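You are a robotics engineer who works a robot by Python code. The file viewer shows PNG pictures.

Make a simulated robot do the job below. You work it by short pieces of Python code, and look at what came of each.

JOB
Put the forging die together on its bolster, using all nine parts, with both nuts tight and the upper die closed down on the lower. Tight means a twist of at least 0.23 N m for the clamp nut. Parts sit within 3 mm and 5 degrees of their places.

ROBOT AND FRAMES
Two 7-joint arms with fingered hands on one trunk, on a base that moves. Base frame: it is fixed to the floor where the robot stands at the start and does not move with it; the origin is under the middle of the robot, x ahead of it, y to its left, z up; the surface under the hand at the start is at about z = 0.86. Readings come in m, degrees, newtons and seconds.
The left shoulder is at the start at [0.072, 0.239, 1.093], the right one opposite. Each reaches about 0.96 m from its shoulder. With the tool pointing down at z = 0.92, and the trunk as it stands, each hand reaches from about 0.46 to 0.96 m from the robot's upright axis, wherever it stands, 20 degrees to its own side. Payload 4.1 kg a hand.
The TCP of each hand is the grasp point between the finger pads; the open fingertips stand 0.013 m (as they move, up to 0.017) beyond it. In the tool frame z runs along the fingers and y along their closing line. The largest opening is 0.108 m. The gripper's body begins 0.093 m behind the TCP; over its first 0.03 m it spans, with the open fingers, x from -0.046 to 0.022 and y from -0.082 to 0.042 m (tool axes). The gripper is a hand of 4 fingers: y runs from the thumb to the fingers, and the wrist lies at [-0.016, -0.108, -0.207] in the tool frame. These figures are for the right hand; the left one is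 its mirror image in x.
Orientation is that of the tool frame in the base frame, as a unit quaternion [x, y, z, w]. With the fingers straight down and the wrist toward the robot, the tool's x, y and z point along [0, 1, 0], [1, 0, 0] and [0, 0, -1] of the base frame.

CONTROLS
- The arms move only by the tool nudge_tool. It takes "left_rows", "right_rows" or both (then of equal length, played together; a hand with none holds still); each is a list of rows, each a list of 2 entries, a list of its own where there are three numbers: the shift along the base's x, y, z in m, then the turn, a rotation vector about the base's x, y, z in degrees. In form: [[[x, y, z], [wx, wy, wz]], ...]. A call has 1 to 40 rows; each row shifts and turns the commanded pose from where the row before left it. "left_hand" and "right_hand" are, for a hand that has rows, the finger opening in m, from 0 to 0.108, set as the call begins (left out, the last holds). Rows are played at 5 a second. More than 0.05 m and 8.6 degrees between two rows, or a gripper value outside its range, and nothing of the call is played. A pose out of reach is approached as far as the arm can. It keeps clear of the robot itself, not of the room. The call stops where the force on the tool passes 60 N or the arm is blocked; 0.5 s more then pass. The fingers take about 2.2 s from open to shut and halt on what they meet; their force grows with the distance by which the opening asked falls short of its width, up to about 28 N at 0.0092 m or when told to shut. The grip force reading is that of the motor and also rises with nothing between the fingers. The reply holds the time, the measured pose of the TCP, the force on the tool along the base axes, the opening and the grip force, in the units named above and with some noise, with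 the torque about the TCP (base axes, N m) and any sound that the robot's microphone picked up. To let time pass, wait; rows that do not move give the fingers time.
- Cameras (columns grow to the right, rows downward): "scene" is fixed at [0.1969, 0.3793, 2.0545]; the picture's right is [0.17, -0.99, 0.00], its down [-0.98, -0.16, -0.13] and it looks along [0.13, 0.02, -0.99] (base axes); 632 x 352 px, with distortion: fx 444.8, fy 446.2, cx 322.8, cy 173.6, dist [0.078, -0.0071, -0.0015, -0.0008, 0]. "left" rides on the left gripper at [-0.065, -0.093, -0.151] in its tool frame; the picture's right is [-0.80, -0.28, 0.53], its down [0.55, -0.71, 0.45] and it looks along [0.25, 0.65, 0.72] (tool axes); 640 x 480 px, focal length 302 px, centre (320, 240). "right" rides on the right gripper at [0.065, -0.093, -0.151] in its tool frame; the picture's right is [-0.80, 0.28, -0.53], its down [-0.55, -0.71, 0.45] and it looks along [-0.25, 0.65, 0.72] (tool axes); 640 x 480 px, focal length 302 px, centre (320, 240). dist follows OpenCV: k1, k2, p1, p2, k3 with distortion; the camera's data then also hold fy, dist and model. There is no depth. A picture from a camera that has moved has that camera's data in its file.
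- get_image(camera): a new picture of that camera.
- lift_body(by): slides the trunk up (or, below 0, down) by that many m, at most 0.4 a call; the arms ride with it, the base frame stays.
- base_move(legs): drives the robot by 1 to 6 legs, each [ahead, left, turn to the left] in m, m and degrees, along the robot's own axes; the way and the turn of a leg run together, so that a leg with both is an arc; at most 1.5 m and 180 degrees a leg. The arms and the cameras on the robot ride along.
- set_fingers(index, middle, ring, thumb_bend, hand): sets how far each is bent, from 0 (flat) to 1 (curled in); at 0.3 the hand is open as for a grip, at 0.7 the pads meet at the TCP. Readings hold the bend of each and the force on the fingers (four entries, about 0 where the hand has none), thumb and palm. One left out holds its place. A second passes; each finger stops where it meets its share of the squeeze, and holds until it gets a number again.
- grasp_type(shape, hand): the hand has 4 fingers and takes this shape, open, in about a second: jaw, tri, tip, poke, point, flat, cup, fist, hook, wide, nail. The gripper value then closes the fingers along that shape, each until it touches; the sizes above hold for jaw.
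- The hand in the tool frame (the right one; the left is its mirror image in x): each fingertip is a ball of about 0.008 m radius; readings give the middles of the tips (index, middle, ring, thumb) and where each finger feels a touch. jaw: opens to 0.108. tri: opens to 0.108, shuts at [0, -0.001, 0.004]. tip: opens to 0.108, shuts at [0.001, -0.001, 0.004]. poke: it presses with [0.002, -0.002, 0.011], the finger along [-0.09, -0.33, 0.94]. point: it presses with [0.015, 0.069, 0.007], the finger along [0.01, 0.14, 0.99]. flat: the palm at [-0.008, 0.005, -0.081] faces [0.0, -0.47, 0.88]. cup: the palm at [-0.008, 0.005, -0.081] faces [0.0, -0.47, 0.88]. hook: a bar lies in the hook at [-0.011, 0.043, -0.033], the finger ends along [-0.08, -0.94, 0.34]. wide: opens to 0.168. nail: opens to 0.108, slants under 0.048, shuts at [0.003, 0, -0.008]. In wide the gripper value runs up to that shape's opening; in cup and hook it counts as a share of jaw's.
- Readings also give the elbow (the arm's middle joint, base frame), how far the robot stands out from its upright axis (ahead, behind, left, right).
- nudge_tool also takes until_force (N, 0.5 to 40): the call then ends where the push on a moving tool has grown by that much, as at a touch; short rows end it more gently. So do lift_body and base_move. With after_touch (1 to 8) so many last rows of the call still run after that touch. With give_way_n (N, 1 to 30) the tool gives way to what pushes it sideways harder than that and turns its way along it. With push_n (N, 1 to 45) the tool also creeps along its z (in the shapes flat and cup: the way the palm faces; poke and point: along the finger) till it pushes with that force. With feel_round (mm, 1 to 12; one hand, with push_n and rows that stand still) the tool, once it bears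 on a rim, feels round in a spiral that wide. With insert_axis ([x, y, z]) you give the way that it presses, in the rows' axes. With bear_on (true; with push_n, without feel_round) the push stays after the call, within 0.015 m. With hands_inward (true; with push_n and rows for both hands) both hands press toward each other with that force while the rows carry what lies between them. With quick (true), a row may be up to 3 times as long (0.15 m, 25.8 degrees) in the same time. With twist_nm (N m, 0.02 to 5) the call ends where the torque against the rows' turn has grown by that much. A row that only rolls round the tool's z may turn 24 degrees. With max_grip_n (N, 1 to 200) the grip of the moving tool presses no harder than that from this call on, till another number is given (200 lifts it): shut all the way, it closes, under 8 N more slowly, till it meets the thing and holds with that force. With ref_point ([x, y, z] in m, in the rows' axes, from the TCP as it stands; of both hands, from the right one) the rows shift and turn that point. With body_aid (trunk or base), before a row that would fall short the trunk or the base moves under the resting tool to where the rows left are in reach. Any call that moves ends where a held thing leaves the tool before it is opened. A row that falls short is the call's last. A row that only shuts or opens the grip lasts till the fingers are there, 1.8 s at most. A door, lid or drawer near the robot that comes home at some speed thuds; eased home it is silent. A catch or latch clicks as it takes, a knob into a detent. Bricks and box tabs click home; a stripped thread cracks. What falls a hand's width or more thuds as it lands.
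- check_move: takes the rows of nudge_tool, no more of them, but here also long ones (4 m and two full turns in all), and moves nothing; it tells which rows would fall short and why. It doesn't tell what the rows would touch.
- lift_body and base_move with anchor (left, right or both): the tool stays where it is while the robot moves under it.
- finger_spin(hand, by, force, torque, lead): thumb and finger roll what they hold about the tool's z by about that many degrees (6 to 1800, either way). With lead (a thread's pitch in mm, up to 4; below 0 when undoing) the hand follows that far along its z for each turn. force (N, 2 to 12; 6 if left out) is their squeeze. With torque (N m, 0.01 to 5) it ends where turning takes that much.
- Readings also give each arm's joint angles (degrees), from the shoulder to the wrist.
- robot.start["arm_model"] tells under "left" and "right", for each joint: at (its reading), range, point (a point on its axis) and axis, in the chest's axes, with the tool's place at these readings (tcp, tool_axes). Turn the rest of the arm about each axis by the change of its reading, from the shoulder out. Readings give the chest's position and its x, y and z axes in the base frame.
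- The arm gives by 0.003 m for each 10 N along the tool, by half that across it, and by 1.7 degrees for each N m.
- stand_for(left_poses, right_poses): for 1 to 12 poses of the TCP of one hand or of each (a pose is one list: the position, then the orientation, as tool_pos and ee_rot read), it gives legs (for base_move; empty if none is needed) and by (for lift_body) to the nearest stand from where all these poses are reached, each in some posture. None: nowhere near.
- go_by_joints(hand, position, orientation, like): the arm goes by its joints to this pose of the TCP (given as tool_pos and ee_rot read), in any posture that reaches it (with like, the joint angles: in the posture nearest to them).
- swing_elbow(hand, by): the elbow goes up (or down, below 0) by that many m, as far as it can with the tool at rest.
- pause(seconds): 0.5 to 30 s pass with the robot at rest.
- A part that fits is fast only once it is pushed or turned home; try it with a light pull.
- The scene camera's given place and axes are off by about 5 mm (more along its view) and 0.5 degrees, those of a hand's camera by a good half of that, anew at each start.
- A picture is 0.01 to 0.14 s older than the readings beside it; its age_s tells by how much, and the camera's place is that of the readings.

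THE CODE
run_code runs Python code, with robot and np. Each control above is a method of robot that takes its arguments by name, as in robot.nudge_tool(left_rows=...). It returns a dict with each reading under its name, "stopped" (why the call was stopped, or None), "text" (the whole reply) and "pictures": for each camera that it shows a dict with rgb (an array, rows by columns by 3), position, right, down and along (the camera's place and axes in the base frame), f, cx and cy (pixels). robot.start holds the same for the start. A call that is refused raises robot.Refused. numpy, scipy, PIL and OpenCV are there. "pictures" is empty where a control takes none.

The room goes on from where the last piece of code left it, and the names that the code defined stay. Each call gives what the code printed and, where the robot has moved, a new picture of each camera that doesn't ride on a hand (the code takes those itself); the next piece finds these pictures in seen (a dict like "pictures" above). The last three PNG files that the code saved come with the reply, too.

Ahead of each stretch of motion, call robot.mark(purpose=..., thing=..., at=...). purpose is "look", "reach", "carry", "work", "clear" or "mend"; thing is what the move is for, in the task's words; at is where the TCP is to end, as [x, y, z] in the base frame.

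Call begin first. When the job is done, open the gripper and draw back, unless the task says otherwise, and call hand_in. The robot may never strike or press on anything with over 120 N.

Request:
begin()

```text
The code runs in /workdir/runs/start0.
t: 0.0
left_tool_pos: [0.4515, 0.5018, 1.1343]
left_ee_rot: [0.707, 0.707, 0.0, 0.0]
left_wrist_force: [-0.5, -0.2, -0.3]
left_moment: [0.02, -0.04, 0.03]
left_opening: 0.1077
left_grasp_force: 0.1
left_shape: jaw
left_bend: [0.3, 0.3, 0.3, 0.3]
left_finger forces: [0.0, 0.0, 0.0, 0.1, 0.0, 0.1]
left_fingertips: [[-0.0084, 0.0612, 0.0034], [0.0095, 0.0616, 0.0036], [0.0286, 0.0615, 0.0], [0.0066, -0.0609, 0.0023]]
left_joint angles: [5.2, 89.6, 39.6, 123.4, 93.0, -96.9, 34.5]
left_elbow: [0.1053, 0.6219, 1.1129]
right_tool_pos: [0.575, 0.1104, 1.2171]
right_ee_rot: [0.707, 0.707, -0.001, 0.0]
right_wrist_force: [0.1, -0.6, -0.2]
right_moment: [0.0, 0.0, 0.0]
right_opening: 0.1078
right_grasp_force: 0.1
right_shape: jaw
right_bend: [0.3, 0.3, 0.3, 0.3]
right_finger forces: [0.0, 0.1, 0.1, 0.0, 0.0, 0.0]
right_fingertips: [[0.0088, 0.0609, 0.0044], [-0.0105, 0.0622, 0.003], [-0.0274, 0.0622, -0.0004], [-0.0069, -0.0608, 0.0015]]
right_joint angles: [117.8, 28.7, -60.2, 71.7, -101.6, 101.0, -113.5]
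right_elbow: [0.4188, -0.2234, 1.3244]
trunk travel left (down, up): [-0.6, 0.34]
robot x, y, heading: [-0.003, 0.001, -0.0]
stands out: [0.657, 0.289, 0.695, 0.306]
chest position: [0.0041, 0.0033, 1.0937]
chest axes: [[1.0, 0.0, -0.0033], [0.0, 1.0, -0.0024], [0.0033, 0.0024, 1.0]]
at 0 s; pictures: scene
```

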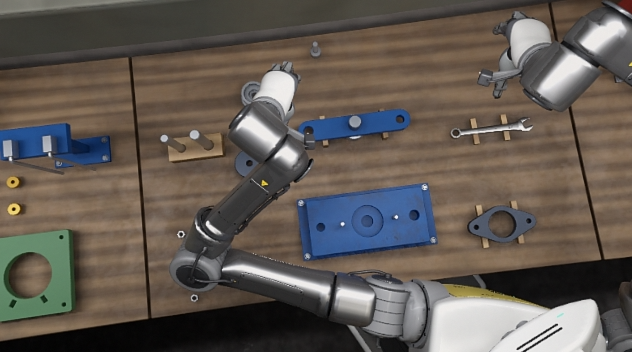

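```python
import numpy as np, cv2
from PIL import Image
print(robot.start.keys())
print(robot.start['text'])
print(robot.start['arm_model'])
P={}
for c in ['scene','left','right']:
    r=robot.get_image(camera=c)
    p=r['pictures'][c]; P[c]=p
    print(c,{k:v for k,v in p.items() if k!='rgb'})
Image.fromarray(P['scene']['rgb']).resize((1896,1056),Image.LANCZOS).save('scene.png')
Image.fromarray(P['left']['rgb']).resize((1280,960),Image.LANCZOS).save('left.png')
Image.fromarray(P['right']['rgb']).resize((1280,960),Image.LANCZOS).save('right.png')
```

```text
dict_keys(['stopped', 'text', 't', 'left_tool_pos', 'left_ee_rot', 'left_wrist_force', 'left_moment', 'left_opening', 'left_grasp_force', 'left_shape', 'left_bend', 'left_finger forces', 'left_fingertips', 'left_joint angles', 'left_elbow', 'right_tool_pos', 'right_ee_rot', 'right_wrist_force', 'right_moment', 'right_opening', 'right_grasp_force', 'right_shape', 'right_bend', 'right_finger forces', 'right_fingertips', 'right_joint angles', 'right_elbow', 'trunk travel left (down, up)', 'robot x, y, heading', 'stands out', 'chest position', 'chest axes', 'pictures', 'arm_model'])
t: 0.0
left_tool_pos: [0.4515, 0.5018, 1.1343]
left_ee_rot: [0.707, 0.707, 0.0, 0.0]
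left_wrist_force: [-0.5, -0.2, -0.3]
left_moment: [0.02, -0.04, 0.03]
left_opening: 0.1077
left_grasp_force: 0.1
left_shape: jaw
left_bend: [0.3, 0.3, 0.3, 0.3]
left_finger forces: [0.0, 0.0, 0.0, 0.1, 0.0, 0.1]
left_fingertips: [[-0.0084, 0.0612, 0.0034], [0.0095, 0.0616, 0.0036], [0.0286, 0.0615, 0.0], [0.0066, -0.0609, 0.0023]]
left_joint angles: [5.2, 89.6, 39.6, 123.4, 93.0, -96.9, 34.5]
left_elbow: [0.1053, 0.6219, 1.1129]
right_tool_pos: [0.575, 0.1104, 1.2171]
right_ee_rot: [0.707, 0.707, -0.001, 0.0]
right_wrist_force: [0.1, -0.6, -0.2]
right_moment: [0.0, 0.0, 0.0]
right_opening: 0.1078
right_grasp_force: 0.1
right_shape: jaw
right_bend: [0.3, 0.3, 0.3, 0.3]
right_finger forces: [0.0, 0.1, 0.1, 0.0, 0.0, 0.0]
right_fingertips: [[0.0088, 0.0609, 0.0044], [-0.0105, 0.0622, 0.003], [-0.0274, 0.0622, -0.0004], [-0.0069, -0.0608, 0.0015]]
right_joint angles: [117.8, 28.7, -60.2, 71.7, -101.6, 101.0, -113.5]
right_elbow: [0.4188, -0.2234, 1.3244]
trunk travel left (down, up): [-0.6, 0.34]
robot x, y, heading: [-0.003, 0.001, -0.0]
stands out: [0.657, 0.289, 0.695, 0.306]
chest position: [0.0041, 0.0033, 1.0937]
chest axes: [[1.0, 0.0, -0.0033], [0.0, 1.0, -0.0024], [0.0033, 0.0024, 1.0]]
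{'left': {'at': [5.2, 89.59, 39.56, 123.45, 93.0, -96.91, 34.55], 'range': [[-66.0, 170.0], [-23.0, 147.0], [-147.0, 147.0], [2.0, 144.0], [-164.0, 164.0], [-115.0, 115.0], [-172.0, 172.0]], 'point': [[0.0664, 0.1631, 0.0009], [0.0684, 0.2366, 0.0012], [0.0715, 0.3514, 0.0008], [0.1013, 0.6188, 0.022], [0.1754, 0.5851, 0.0964], [0.3345, 0.5119, 0.2512], [0.3678, 0.5121, 0.2075]], 'axis': [[0.001, -0.9546, -0.2978], [0.9956, -0.027, 0.0898], [-0.0274, -0.9996, 0.0034], [0.7032, -0.0217, -0.7106], [-0.5777, 0.5652, -0.589], [-0.4507, -0.8224, -0.3472], [-0.6062, -0.0036, 0.7953]], 'slides': [False, False, False, False, False, False, False], 'tcp': [0.4438, 0.4966, 0.0448], 'tool_axes': [[-0.0004, 1.0, 0.0042], [1.0, 0.0004, 0.0055], [0.0055, 0.0042, -1.0]]}, 'right': {'at': [117.77, 28.73, -60.17, 71.74, -101.62, 100.97, -113.5], 'range': [[-66.0, 170.0], [-23.0, 147.0], [-147.0, 147.0], [2.0, 144.0], [-164.0, 164.0], [-115.0, 115.0], [-172.0, 172.0]], 'point': [[0.0664, -0.1683, 0.0001], [0.0856, -0.2325, 0.0305], [0.185, -0.2391, 0.0877], [0.4144, -0.224, 0.229], [0.4618, -0.1403, 0.2829], [0.4583, 0.0876, 0.3347], [0.4916, 0.0877, 0.291]], 'axis': [[-0.001, -0.956, 0.2932], [0.4687, -0.2595, -0.8444], [0.8653, -0.0574, 0.498], [-0.495, -0.2544, 0.8308], [0.1961, 0.8988, 0.392], [-0.7295, 0.4009, -0.5542], [0.606, 0.003, -0.7955]], 'slides': [False, False, False, False, False, False, False], 'tcp': [0.5676, 0.1045, 0.1284], 'tool_axes': [[0.0, 1.0, 0.0038], [1.0, 0.0, 0.0052], [0.0052, 0.0038, -1.0]]}}
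scene {'position': array([0.1969, 0.3793, 2.0545]), 'right': array([ 0.1661, -0.9861,  0.    ]), 'down': array([-0.9774, -0.1646, -0.133 ]), 'along': array([ 0.1311,  0.0221, -0.9911]), 'f': 444.8, 'cx': 322.8, 'cy': 173.6, 'fy': 446.2, 'dist': array([ 0.078 , -0.0071, -0.0015, -0.0008,  0.    ]), 'model': 'radial', 'age_s': 0.072}
left {'position': array([0.3587, 0.4366, 1.2845]), 'right': array([-0.2829, -0.7982, -0.5319]), 'down': array([-0.7056,  0.5488, -0.4483]), 'along': array([ 0.6496,  0.2485, -0.7185]), 'f': 302.3, 'cx': 320.0, 'cy': 240.0, 'age_s': 0.031}
right {'position': array([0.4821, 0.1771, 1.3675]), 'right': array([ 0.2835, -0.7976,  0.5324]), 'down': array([-0.7067, -0.5491, -0.4461]), 'along': array([ 0.6482, -0.2498, -0.7193]), 'f': 302.3, 'cx': 320.0, 'cy': 240.0, 'age_s': 0.022}
at 0 s; pictures: scene.png, left.png, right.png
```

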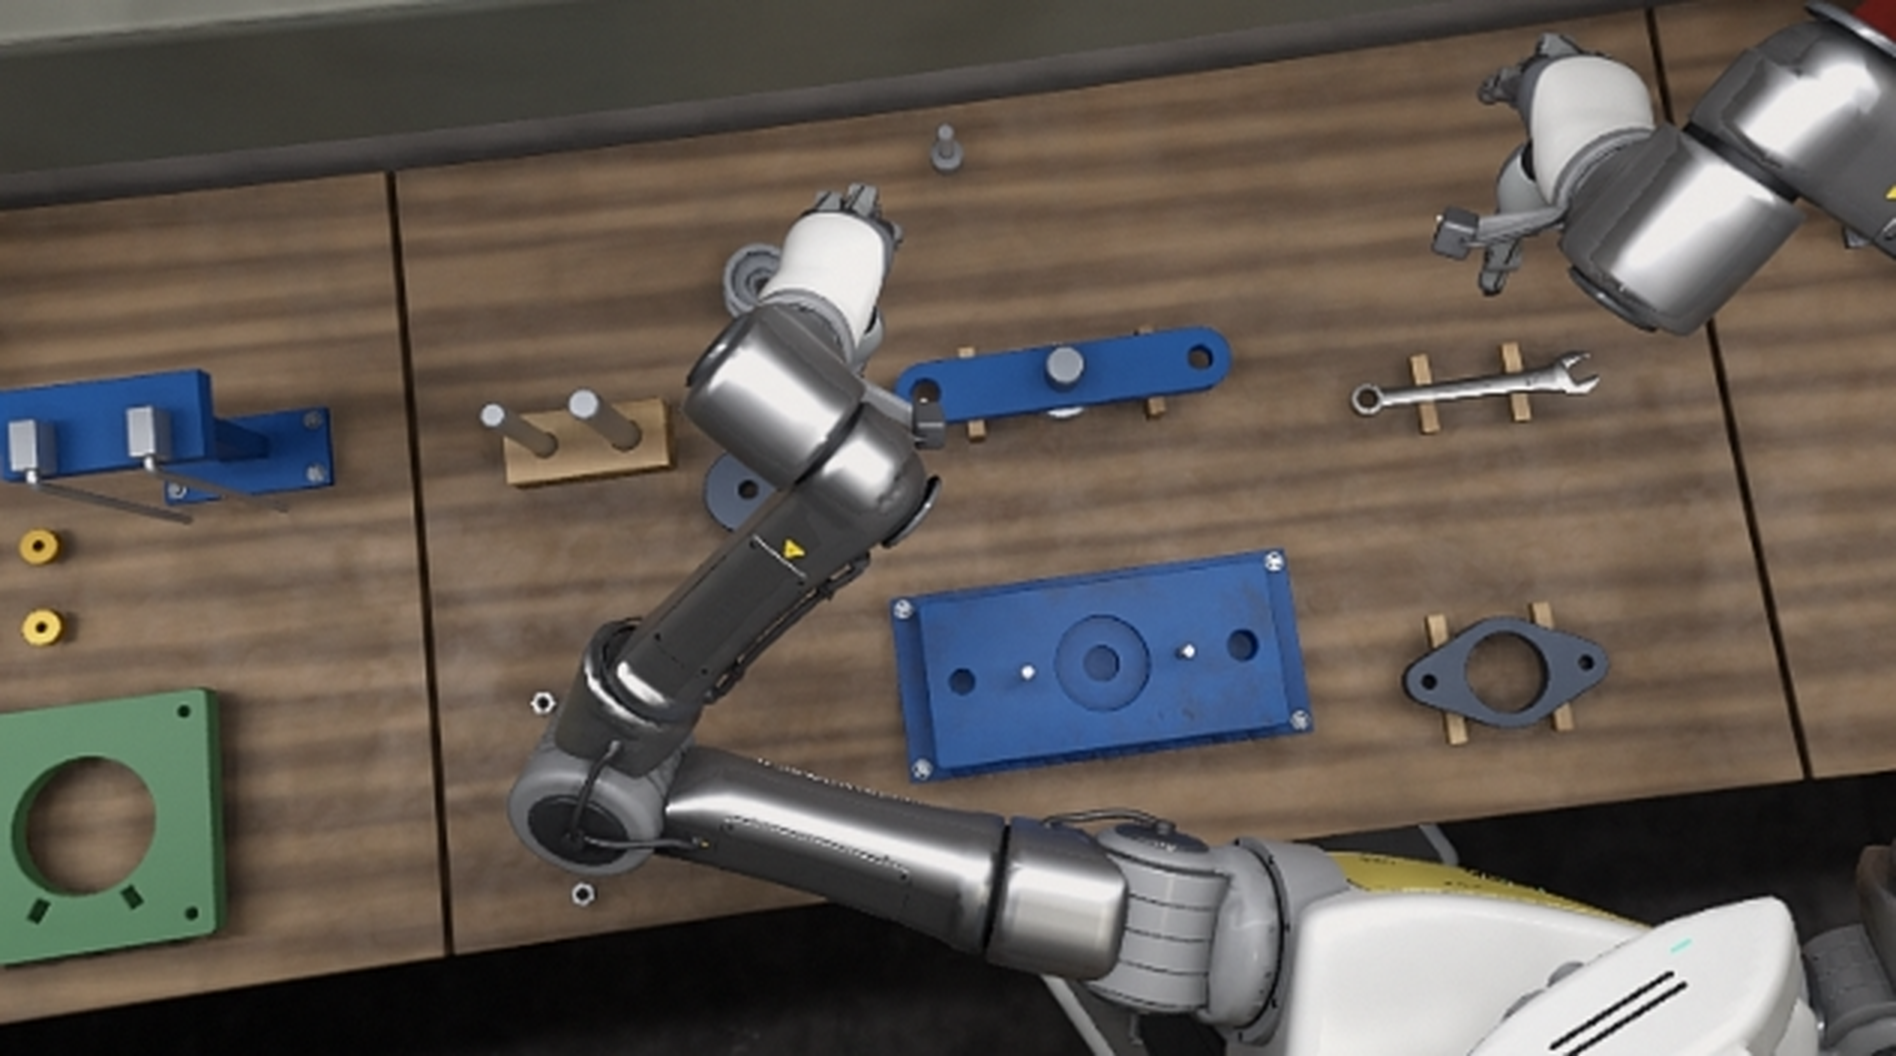

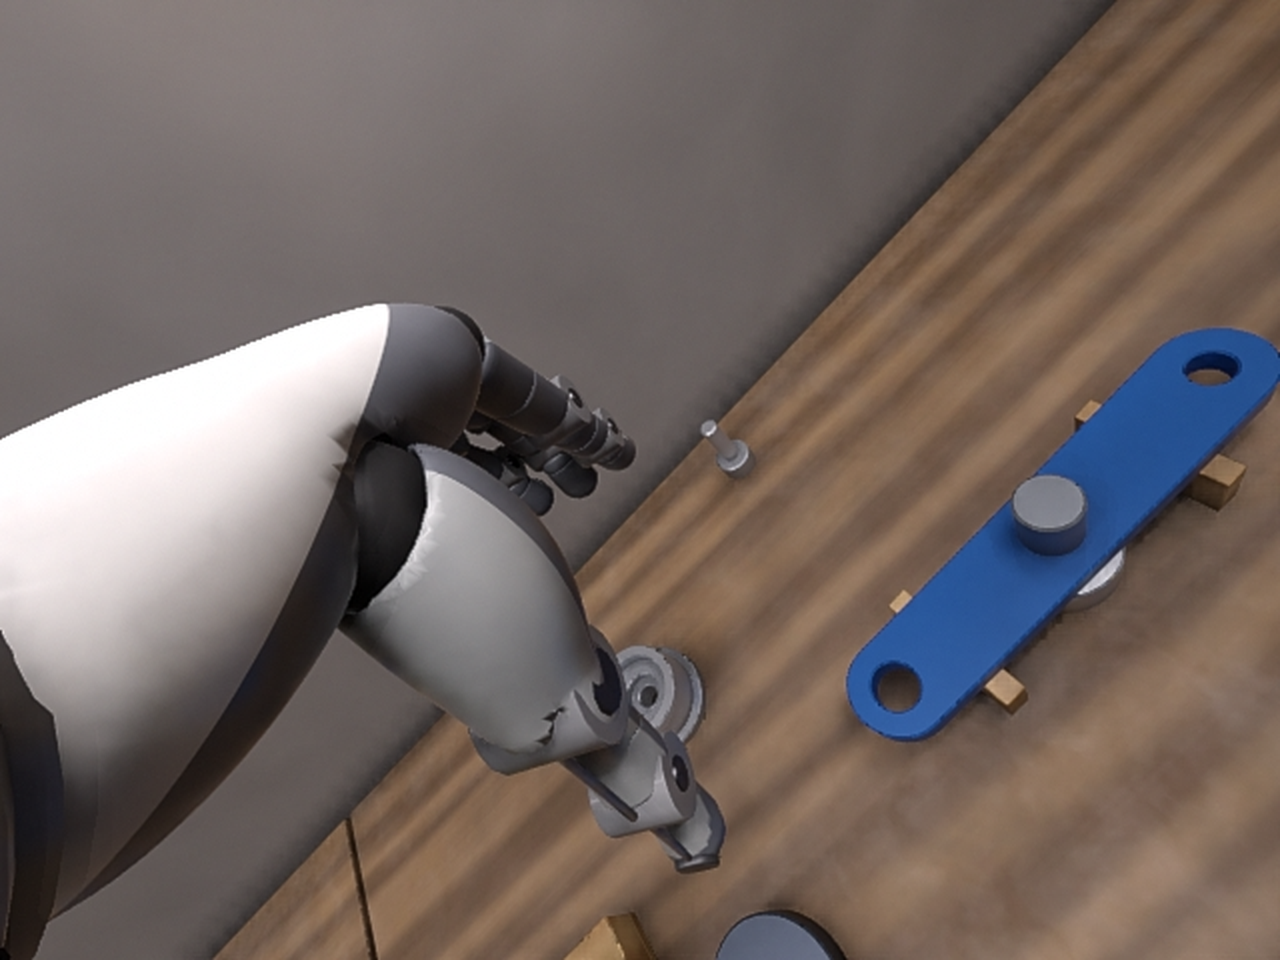

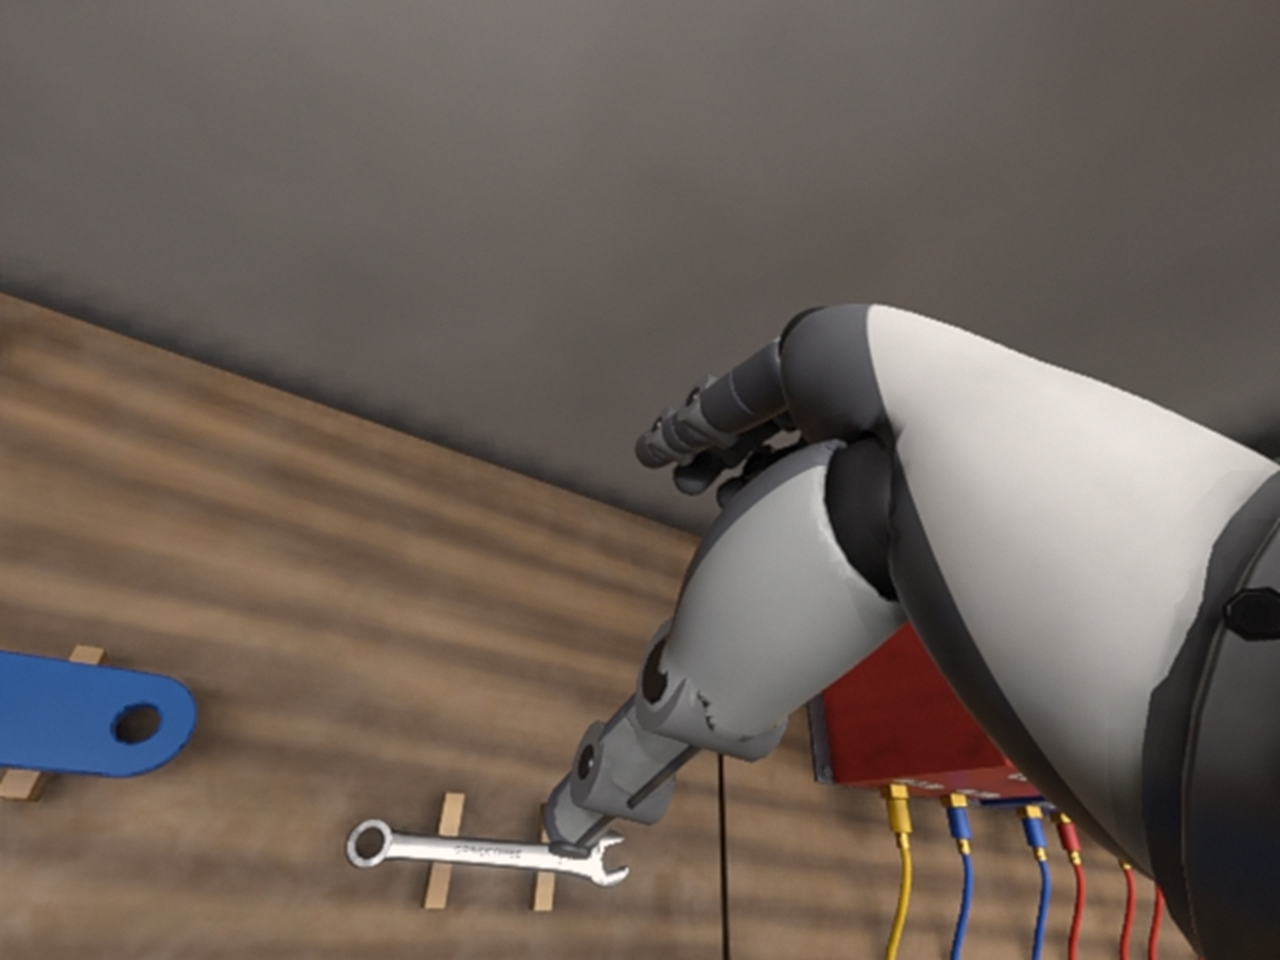

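```python
from scipy.spatial.transform import Rotation as Rot, Slerp
np.set_printoptions(precision=4,suppress=True,linewidth=150)
def grab(c,n=6):
    ps=[robot.get_image(camera=c) for _ in range(n)]
    p=dict(ps[0]['pictures'][c])
    p['rgb']=np.mean([q['pictures'][c]['rgb'].astype(float) for q in ps],0)
    for k in ['position','right','down','along']:
        p[k]=np.mean([q['pictures'][c][k] for q in ps],0)
    if c!='scene':
        p['tcp']=np.mean([q[c+'_tool_pos'] for q in ps],0)
        p['quat']=Rot.from_quat([q[c+'_ee_rot'] for q in ps]).mean().as_quat()
    p['cam']=c
    p['t']=ps[-1]['t']
    return p
def KD(p):
    K=np.array([[p['f'],0,p['cx']],[0,p.get('fy',p['f']),p['cy']],[0,0,1.]])
    return K,np.array(p.get('dist',np.zeros(5)),float)
def Rc(p):
    M=np.array([p['right'],p['down'],p['along']]).T
    U,_,Vt=np.linalg.svd(M); return U@Vt
def ray(p,uv):
    K,D=KD(p); n=cv2.undistortPoints(np.array(uv,float).reshape(-1,1,2),K,D).reshape(-1,2)
    d=np.c_[n,np.ones(len(n))]@Rc(p).T
    return d/np.linalg.norm(d,axis=1,keepdims=True)
def bp(p,uv,z):
    d=ray(p,uv); t=(z-p['position'][2])/d[:,2]
    o=p['position']+d*t[:,None]
    return o[0] if np.ndim(uv)==1 else o
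def proj(p,X):
    K,D=KD(p); X1=np.array(X,float).reshape(-1,3)
    Xc=(X1-p['position'])@Rc(p)
    uv=cv2.projectPoints(Xc,np.zeros(3),np.zeros(3),K,D)[0].reshape(-1,2)
    return uv[0] if np.ndim(X)==1 else uv
def tri(obs):
    A=np.zeros((3,3));b=np.zeros(3)
    for p,uv in obs:
        d=ray(p,uv)[0];M=np.eye(3)-np.outer(d,d);A+=M;b+=M@p['position']
    X=np.linalg.solve(A,b)
    return X,[np.round(proj(p,X)-np.array(uv),1) for p,uv in obs]
def crop(p,x0,y0,x1,y1,s,name=None,gam=1.0,grid=10):
    im=np.clip(p['rgb'],0,255)[y0:y1,x0:x1]
    im=(255*(im/255.)**gam).astype(np.uint8)
    im=cv2.resize(im,None,fx=s,fy=s,interpolation=cv2.INTER_CUBIC)
    im=np.ascontiguousarray(im)
    if grid:
        for x in range((x0//grid+1)*grid,x1,grid):
            X=int((x-x0+.5)*s); cv2.line(im,(X,0),(X,8),(255,255,0),1)
            if x%(2*grid)==0: cv2.putText(im,str(x),(X-12,20),0,0.4,(255,255,0),1)
        for y in range((y0//grid+1)*grid,y1,grid):
            Y=int((y-y0+.5)*s); cv2.line(im,(0,Y),(8,Y),(255,255,0),1)
            if y%(2*grid)==0: cv2.putText(im,str(y),(10,Y+4),0,0.4,(255,255,0),1)
    if name: Image.fromarray(im).save(name)
    return im
S0=grab('scene',16); L0=grab('left',8); R0=grab('right',8)
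print(S0['t'])
crop(S0,280,90,560,270,6,'a.png',0.8)
crop(S0,140,30,340,200,7,'b.png',0.8)
crop(L0,290,150,640,480,4,'c.png',0.8)
for n,uv,z in [('ejector',(315,52),.86),('die',(252,93),.88),('pad',(249,163),.87),('nut1',(181,234),.865),('nut2',(194,298),.865),('ring',(502,224),.88),('upper',(355,124),.92),('bolster',(367,221),.89),('pil1',(181,147),.89),('pil2',(208,145),.89),('edge',(150,318),.86),('edge',(602,259),.86),('back',(130,57),.86),('back',(550,3),.86)]:
    print(n,bp(S0,uv,z))
```

```text
Traceback (most recent call last):
  File "code2", line 55, in <module>
    S0=grab('scene',16); L0=grab('left',8); R0=grab('right',8)
  File "code2", line 14, in grab
    p['t']=ps[-1]['t']
           ~~~~~~^^^^^
KeyError: 't'
at 0 s; pictures: none, as the robot has not moved
```

```python
r=robot.get_image(camera='left'); print(r.keys(), r['text'])
def grab(c,n=6):
    ps=[robot.get_image(camera=c) for _ in range(n)]
    p=dict(ps[0]['pictures'][c])
    p['rgb']=np.mean([q['pictures'][c]['rgb'].astype(float) for q in ps],0)
    for k in ['position','right','down','along']:
        p[k]=np.mean([q['pictures'][c][k] for q in ps],0)
    p['cam']=c
    p['sd']=np.std([q['pictures'][c]['position'] for q in ps],0)
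    return p
S0=grab('scene',16); L0=grab('left',8); R0=grab('right',8)
print(L0['sd'])
crop(S0,280,90,560,270,6,'a.png',0.8)
crop(S0,140,30,340,200,7,'b.png',0.8)
crop(L0,290,150,640,480,4,'c.png',0.8)
for n,uv,z in [('ejector',(315,52),.86),('die',(252,93),.88),('pad',(249,163),.87),('nut1',(181,234),.865),('nut2',(194,298),.865),('ring',(502,224),.88),('upper',(355,124),.92),('bolster',(367,221),.89),('pil1',(181,147),.89),('pil2',(208,145),.89),('edge',(150,318),.86),('edge',(602,259),.86),('back',(130,57),.86),('back',(550,3),.86)]:
    print(n,bp(S0,uv,z))
```

```text
dict_keys(['stopped', 'text', 'taken', 'pictures']) taken
[0. 0. 0.]
ejector [0.6881 0.4841 0.86  ]
die [0.5374 0.6316 0.88  ]
pad [0.3489 0.6061 0.87  ]
nut1 [0.1349 0.7464 0.865 ]
nut2 [-0.0183  0.6788  0.865 ]
ring [ 0.2996 -0.0748  0.88  ]
upper [0.4892 0.3434 0.92  ]
bolster [0.2477 0.2713 0.89  ]
pil1 [0.3583 0.786  0.89  ]
pil2 [0.3755 0.7176 0.89  ]
edge [-0.0841  0.7789  0.86  ]
edge [ 0.2558 -0.3384  0.86  ]
back [0.5845 0.9821 0.86  ]
back [ 0.9276 -0.1363  0.86  ]
at 0 s; pictures: a.png, b.png, c.png
```

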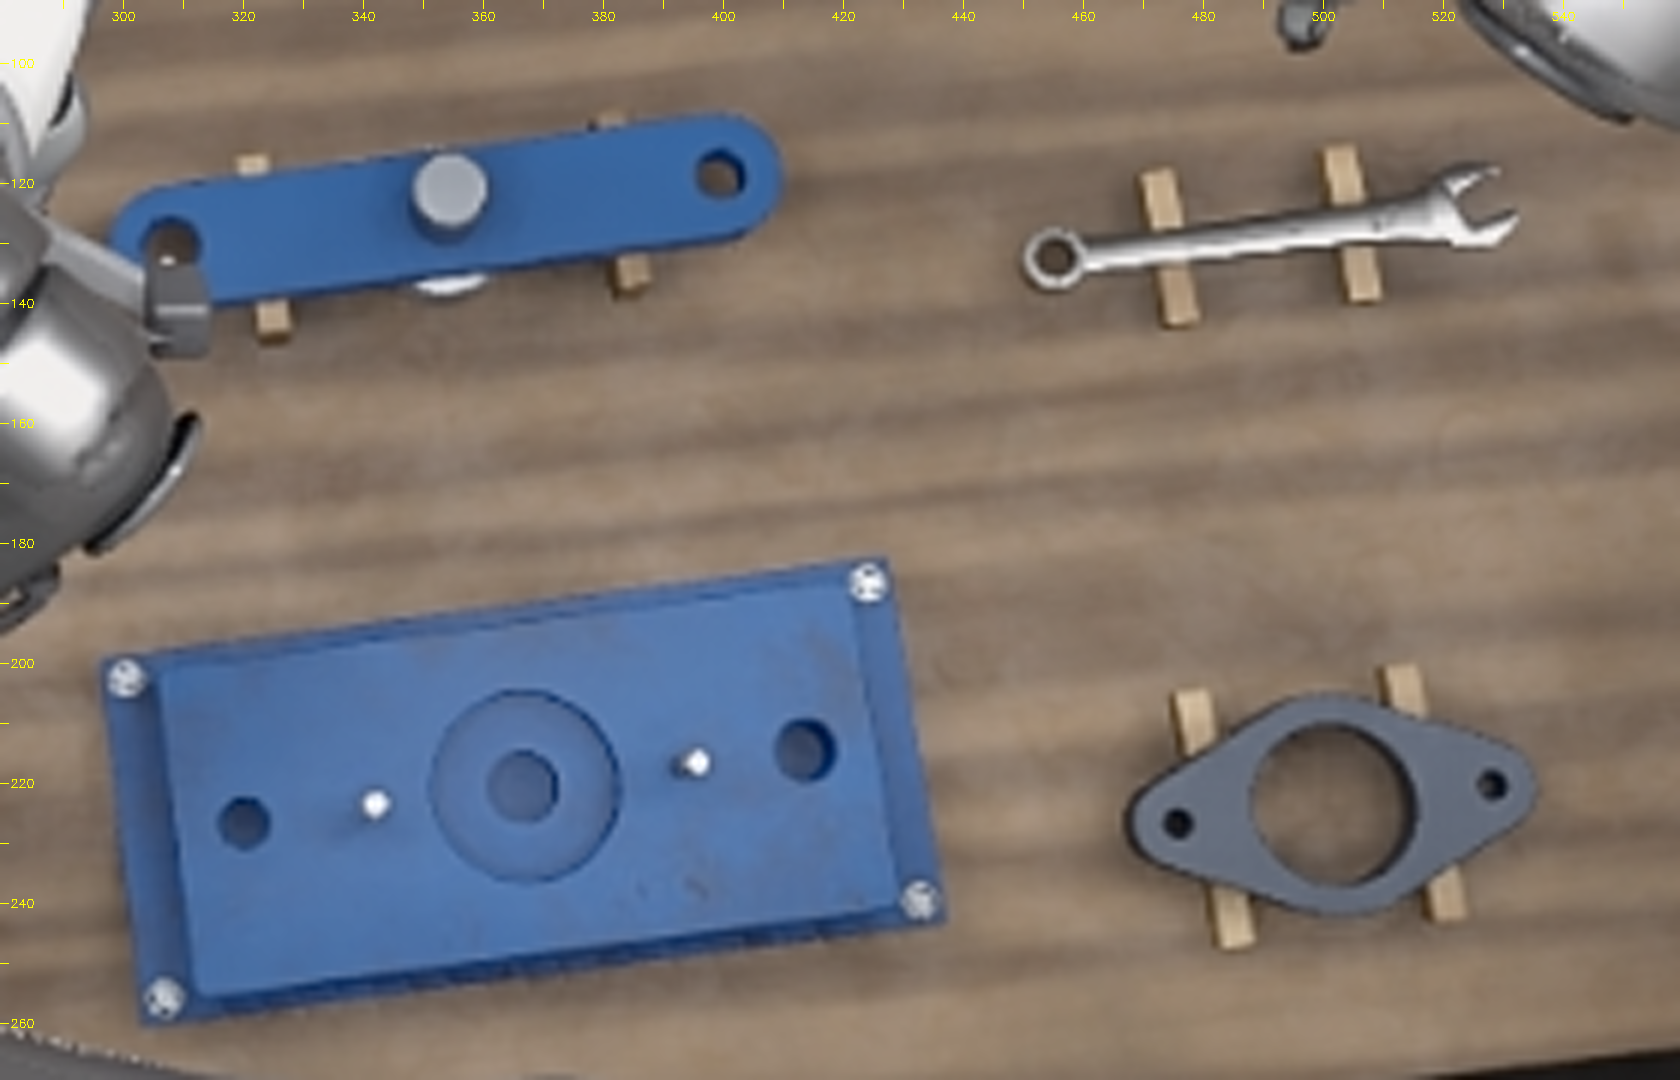

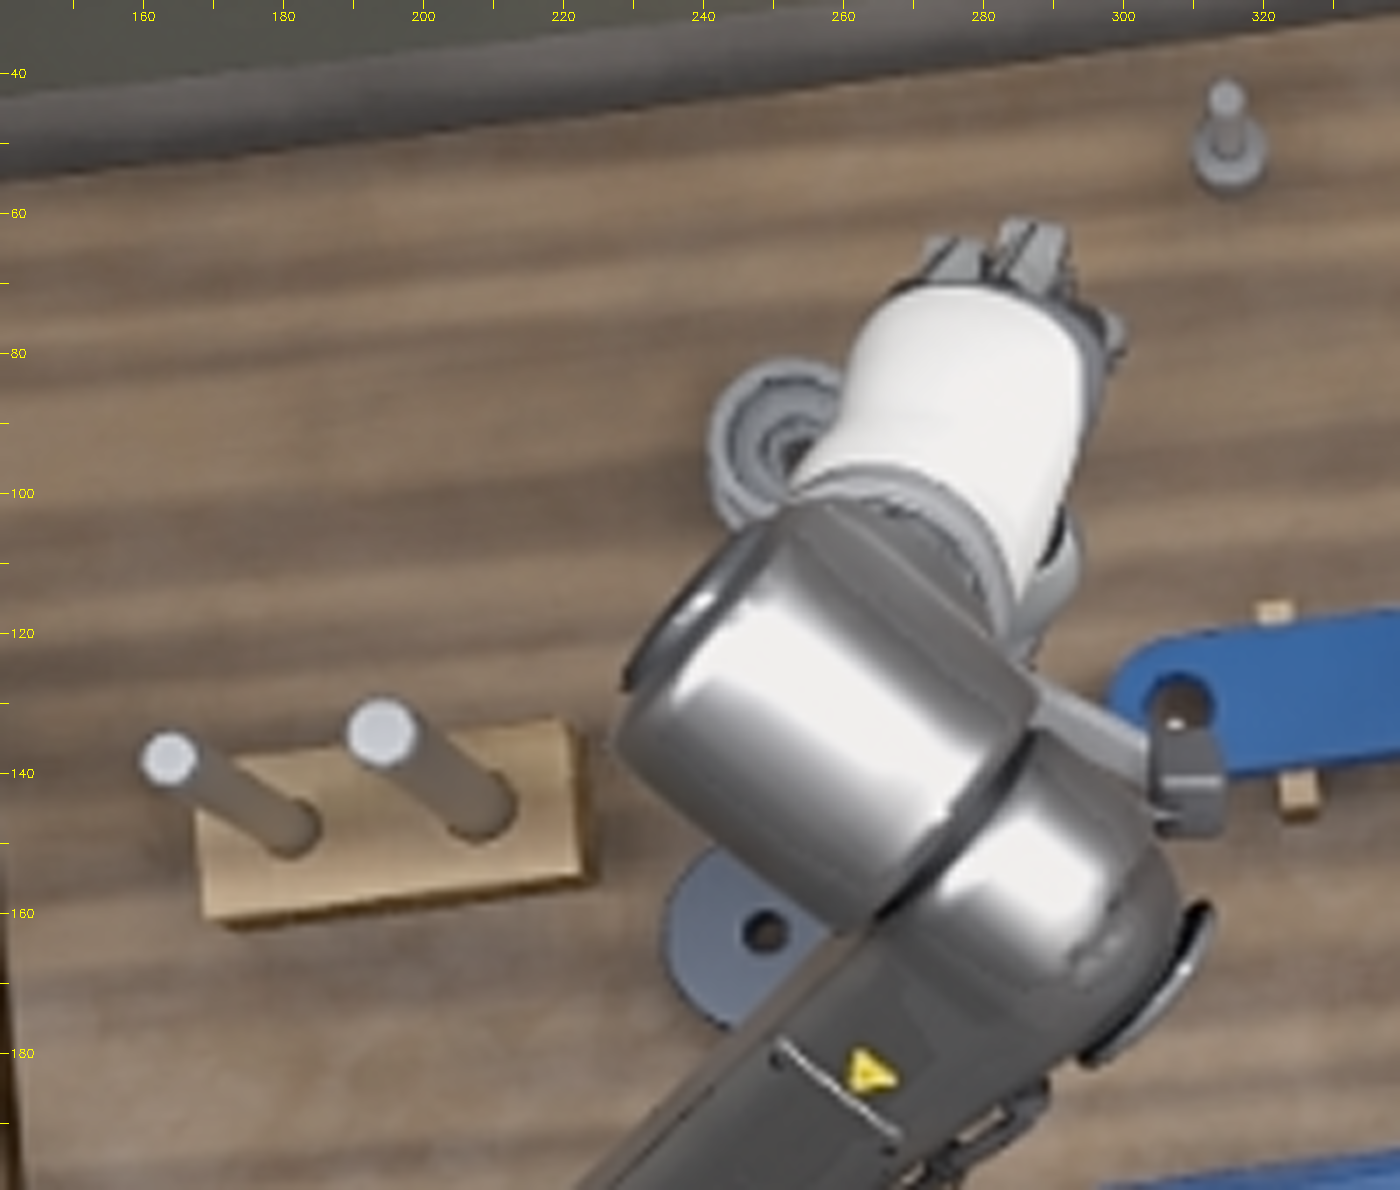

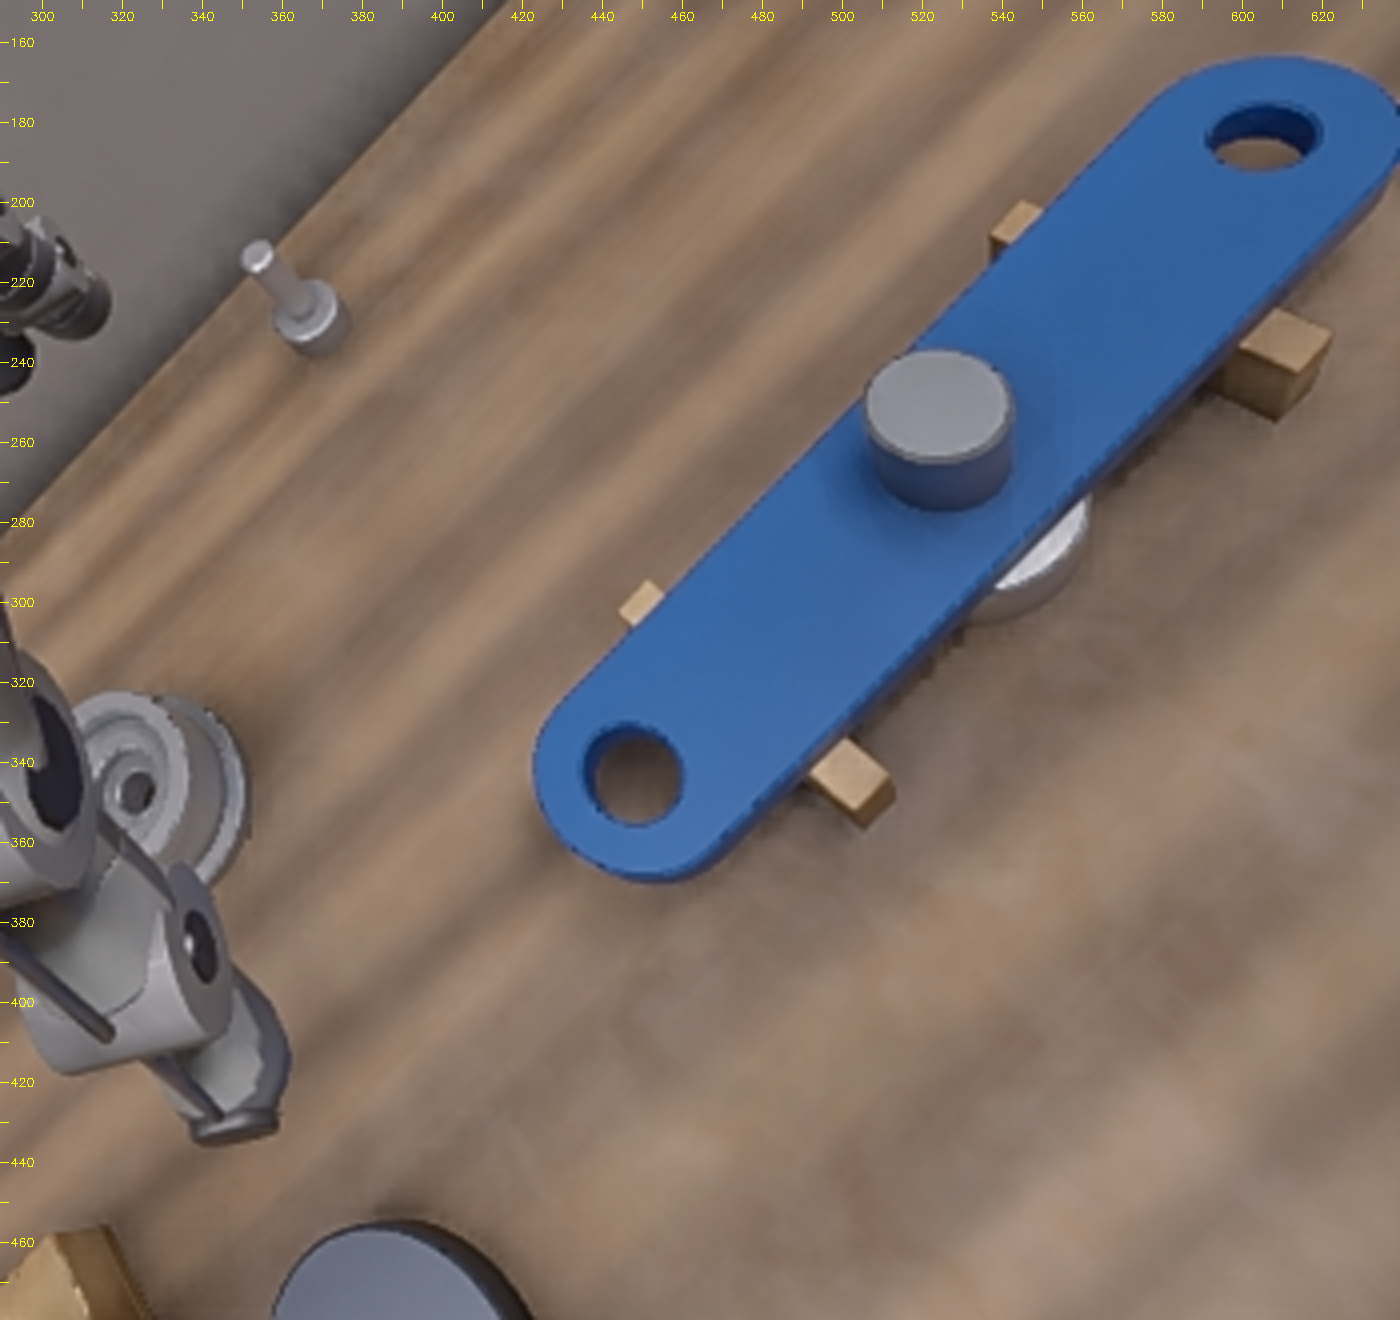

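```python
def cp(x0,y0,s): return lambda X,Y:(x0+X/s-.5,y0+Y/s-.5)
a=cp(280,90,6);b=cp(140,30,7);c=cp(290,150,4);rr=cp(0,0,2)
for n,o in [('ej top',[(S0,b(1226,99)),(L0,c(258,257))]),('ej head top',[(S0,b(1230,149)),(L0,c(306,310))]),('knob',[(S0,a(450,189)),(L0,c(940,406))]),('holeL',[(S0,a(171,246)),(L0,c(633,775))]),
  ('holeR',[(S0,a(720,173)),(L0,c(1264,136)),(R0,rr(137,723))]),('holeR LR',[(L0,c(1264,136)),(R0,rr(137,723))]),('span ring',[(S0,a(1055,259)),(R0,rr(369,843))]),('die hole',[(S0,b(800,455)),(L0,c(135,792))])]:
    print(n,*tri(o))
crop(R0,0,280,360,480,4,'a.png',0.8)
crop(S0,150,200,260,320,9,'b.png',0.8)
print(robot.start['arm_model']['left'])
```

```text
ej top [0.6781 0.4854 0.937 ] [array([-1.3, -0.1]), array([ 1.7, -1.4])]
ej head top [0.6766 0.4846 0.8955] [array([-1.3, -0.1]), array([ 1.8, -1.3])]
knob [0.4966 0.3475 0.9297] [array([-0.3, -0.9]), array([2.6, 1. ])]
holeL [0.4189 0.4539 1.061 ] [array([-1.3,  0.3]), array([ 2.7, -3.7])]
holeR [0.5243 0.2381 0.9192] [array([-2.5, -0.8]), array([ 2.9, -2. ]), array([3.2, 2.5])]
holeR LR [0.5244 0.2419 0.9198] [array([-0.9, -0.2]), array([-0.2,  0.8])]
span ring [0.5163 0.0866 0.9019] [array([-2.6, -1.4]), array([3.9, 4.7])]
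die hole [0.5242 0.6187 0.9147] [array([ 0., -0.]), array([-0. ,  0.1])]
{'at': [5.2, 89.59, 39.56, 123.45, 93.0, -96.91, 34.55], 'range': [[-66.0, 170.0], [-23.0, 147.0], [-147.0, 147.0], [2.0, 144.0], [-164.0, 164.0], [-115.0, 115.0], [-172.0, 172.0]], 'point': [[0.0664, 0.1631, 0.0009], [0.0684, 0.2366, 0.0012], [0.0715, 0.3514, 0.0008], [0.1013, 0.6188, 0.022], [0.1754, 0.5851, 0.0964], [0.3345, 0.5119, 0.2512], [0.3678, 0.5121, 0.2075]], 'axis': [[0.001, -0.9546, -0.2978], [0.9956, -0.027, 0.0898], [-0.0274, -0.9996, 0.0034], [0.7032, -0.0217, -0.7106], [-0.5777, 0.5652, -0.589], [-0.4507, -0.8224, -0.3472], [-0.6062, -0.0036, 0.7953]], 'slides': [False, False, False, False, False, False, False], 'tcp': [0.4438, 0.4966, 0.0448], 'tool_axes': [[-0.0004, 1.0, 0.0042], [1.0, 0.0004, 0.0055], [0.0055, 0.0042, -1.0]]}
at 0 s; pictures: a.png, b.png
```

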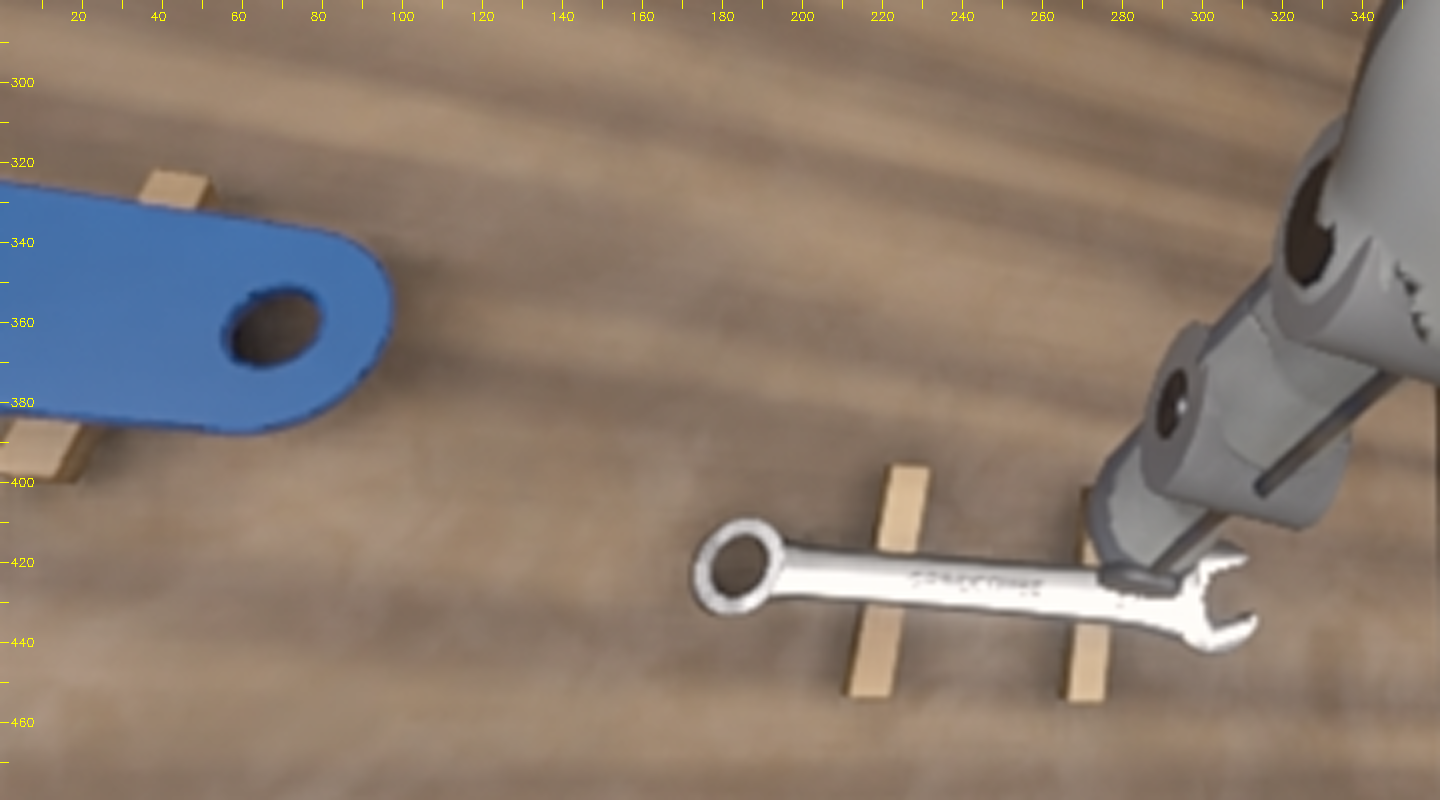

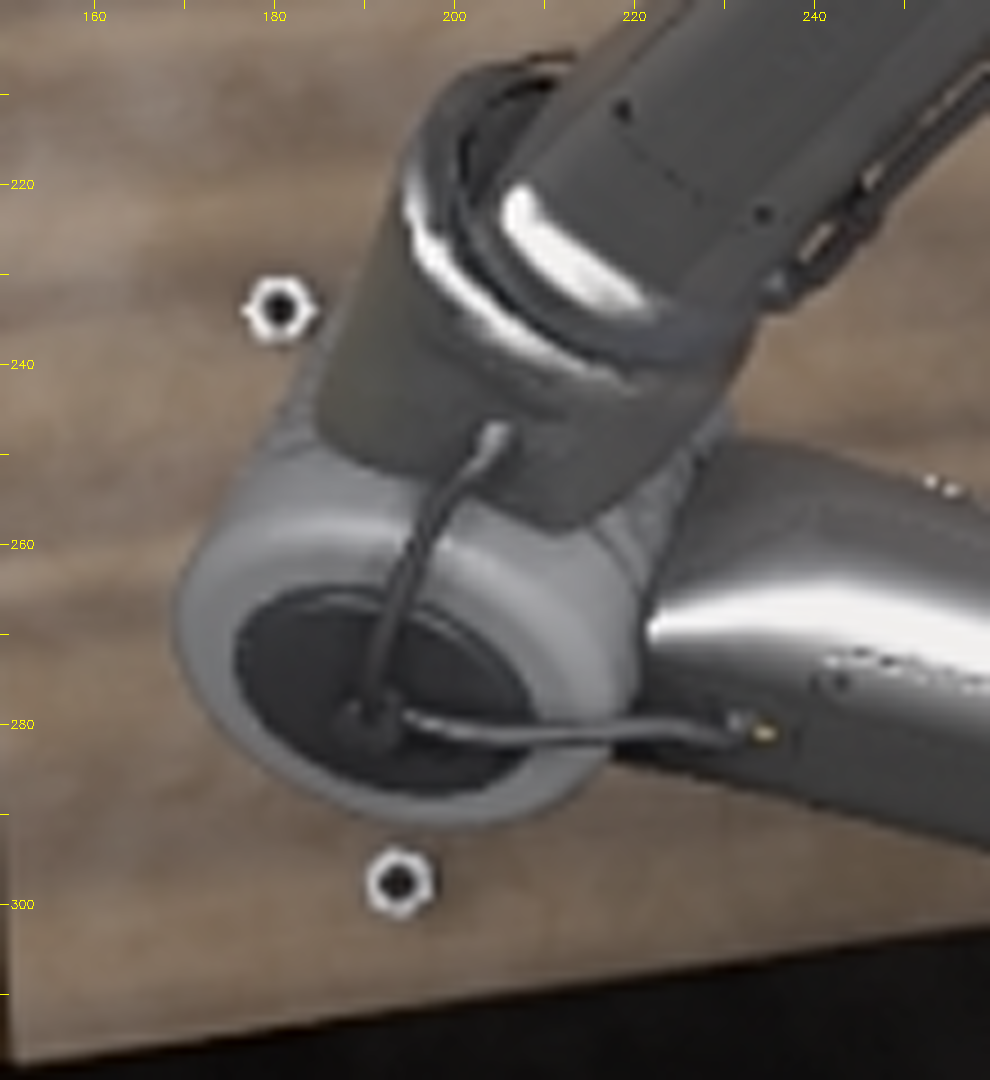

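```python
from scipy.optimize import least_squares
AM=robot.start['arm_model']
def rodr(a,t):
    K=np.array([[0,-a[2],a[1]],[a[2],0,-a[0]],[-a[1],a[0],0]]);return np.eye(3)+np.sin(t)*K+(1-np.cos(t))*K@K
for h in AM:
    m=AM[h]; m['ax']=np.array(m['axis']);m['ax']/=np.linalg.norm(m['ax'],axis=1,keepdims=True);m['pt']=np.array(m['point']);m['rg']=np.array(m['range']);m['R']=Rot.from_matrix(np.array(m['tool_axes']).T).as_matrix()
def fk(h,q):
    m=AM[h];R=np.eye(3);t=np.zeros(3);pts=[];axs=[]
    for i in range(7):
        pts.append(R@m['pt'][i]+t);axs.append(R@m['ax'][i])
        Ri=rodr(m['ax'][i],np.radians(q[i]-m['at'][i]));t=t+R@(m['pt'][i]-Ri@m['pt'][i]);R=R@Ri
    return R@np.array(m['tcp'])+t,R@m['R'],np.array(pts),np.array(axs)
def ik(h,p,R,q0,it=60,null=0.3):
    m=AM[h];q=np.array(q0,float);mid=m['rg'].mean(1);hw=(m['rg'][:,1]-m['rg'][:,0])/2
    for k in range(it):
        x,Rx,pts,axs=fk(h,q)
        e=np.r_[p-x,0.3*Rot.from_matrix(R@Rx.T).as_rotvec()]
        J=np.vstack([np.cross(axs,x-pts).T,0.3*axs.T])
        Ji=J.T@np.linalg.inv(J@J.T+1e-4*np.eye(6))
        s=(q-mid)/hw; g=-s**5*null*(k<it-6)
        dq=Ji@e+(np.eye(7)-Ji@J)@g
        dq=dq/max(1,np.abs(dq).max()/0.3)
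        q=np.clip(q+np.degrees(dq),m['rg'][:,0]+1,m['rg'][:,1]-1)
    x,Rx,pts,_=fk(h,q)
    err=np.linalg.norm(p-x)+0.3*Rot.from_matrix(R@Rx.T).magnitude()
    return q,err,np.min(np.minimum(q-m['rg'][:,0],m['rg'][:,1]-q)),pts
Rz=lambda d:Rot.from_euler('z',d,degrees=True).as_matrix()
RD=np.array([[0,1,0],[1,0,0],[0,0,-1.]])
def Ryaw(d): return Rz(d)@RD
TH=17.0
def T2B(u,v,z=0): return Rz(TH)@np.array([u,v,z])
def B2T(p): return Rz(-TH)@np.array(p)
def test(h,stand,pos,yaw,q0=None):
    bu,bv,hd,lift=stand   # table frame
    p=Rz(-hd)@(np.array(pos)-np.array([bu,bv,1.0937+lift]))
    return ik(h,p,Ryaw(yaw-hd),q0 if q0 is not None else AM[h]['at'])
parts={'bol':(0.316,0.187,.93),'bolhi':(0.316,0.187,1.12),'bL':(0.316,0.307,1.02),'bR':(0.316,0.067,1.02),'ej':(0.79,0.266,.92),'die':(0.69,0.44,.89),'pad':(.51,.478,.87),'nut1':(.347,.674,.87),'nut2':(.181,.654,.87),'pil1':(.572,.647,1.0),'up':(.57,.185,.93)}
yaws=range(-135,91,22)
for st in [(-0.1,0.2,0,0.0),(-0.1,0.2,0,0.2),(-0.08,0.2,0,0.3),(-0.2,0.2,0,0.2)]:
    print(st,list(yaws))
    for n,pos in parts.items():
        o=[test('left',st,pos,y) for y in yaws]
        print('  %6s'%n,' '.join('%4d'%(r[2]) if r[1]<0.002 else '   .' for r in o))
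```

```text
(-0.1, 0.2, 0, 0.0) [-135, -113, -91, -69, -47, -25, -3, 19, 41, 63, 85]
     bol   21   12    4    .    .    .    .    .    .    .    .
   bolhi   26   23    .    .    .    .    .    .    .    .    .
      bL   19   12    4    .    .    .    .    .    .    .    .
      bR   36   26    .    .    .    .    .    .    .    .    .
      ej    .    .    .    .    .   36    .    .    .    .    .
     die    .    .   18   38   49   53   48   40    .    .    .
     pad   19   27   37   35   26   20   16   15   17    .    .
    nut1   18   23   31   29   21   13    7    4    1    .    3
    nut2   16   15   12    7    .    .    .    .    .    .    .
    pil1    .    .   14   27   39   47   39   36    1    .    .
      up   17   30   42   47   40    .    .    .    .    .    .
(-0.1, 0.2, 0, 0.2) [-135, -113, -91, -69, -47, -25, -3, 19, 41, 63, 85]
     bol   26   19   13    9    7    8    8    6    .    .    .
   bolhi   20   12    4    .    .    .    .    .    .    .    .
      bL   15    9    2    .    .    .    .    .    .    .    .
      bR   34   25   18   14   12   12    .    .    .    .    .
      ej    .    .    .    .    .    .    .    .    .    .    .
     die    .    .    .   34   58   61   59   48   35   25   22
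     pad   26   34   44   46   39   34   33   33   22   13   10
    nut1   28   32   39   39   31   25   21   19   19   19    9
    nut2   23   23   21   17   12    7    3    2    3    5   10
    pil1    .   11   24   37   49   48   42   39   37   27   21
      up   24   38   49   53   49   47   37   26   20    .    .
(-0.08, 0.2, 0, 0.3) [-135, -113, -91, -69, -47, -25, -3, 19, 41, 63, 85]
     bol   32   26   21   18   18   20   23   16    .    .    .
   bolhi   18   10    3    .    .    .    .    .    .    .    .
      bL   17   11    6    1    .    .    3    4    .    .    .
      bR   36   28   22   19   19   20   13   11    .    .    .
      ej    .    .    .    .    .    .    .    .    .    .    .
     die    .    .    .    .   49   55   53   50   44   36    .
     pad   29   37   47   55   47   44   43   44   29   17   10
    nut1   31   35   42   47   40   35   32   31   32   29   19
    nut2   31   32   31   27   23   19   16   16   18   19   23
    pil1    .   16   29   41   54   51   46   44   38   26   19
      up   19   38   44   48   48   46   42   28   17   10    .
(-0.2, 0.2, 0, 0.2) [-135, -113, -91, -69, -47, -25, -3, 19, 41, 63, 85]
     bol   40   38   30   24   21   20   21   14   12    .    .
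   bolhi   33   32   22   15   10    .    .    .    .    .    .
      bL   35   28   20   13    8    5    4    5    .    .    .
      bR   39   44   34   29   26   25    .    .    .    .    .
      ej    .    .    .    .    .    .    .    .    .    .    .
     die    .    .    .    .    .    .   19   18    .    .    .
     pad    .    .   36   50   61   54   52   44   30   19   12
    nut1   20   26   34   44   46   38   34   32   32   24   15
    nut2   33   36   33   27   21   15   12   11   11   12    1
    pil1    .    .    .    .   44   56   58   51   40   30   22
      up    .    .    .   40   44   44   41   37   28    .    .
at 0 s; pictures: none, as the robot has not moved
```

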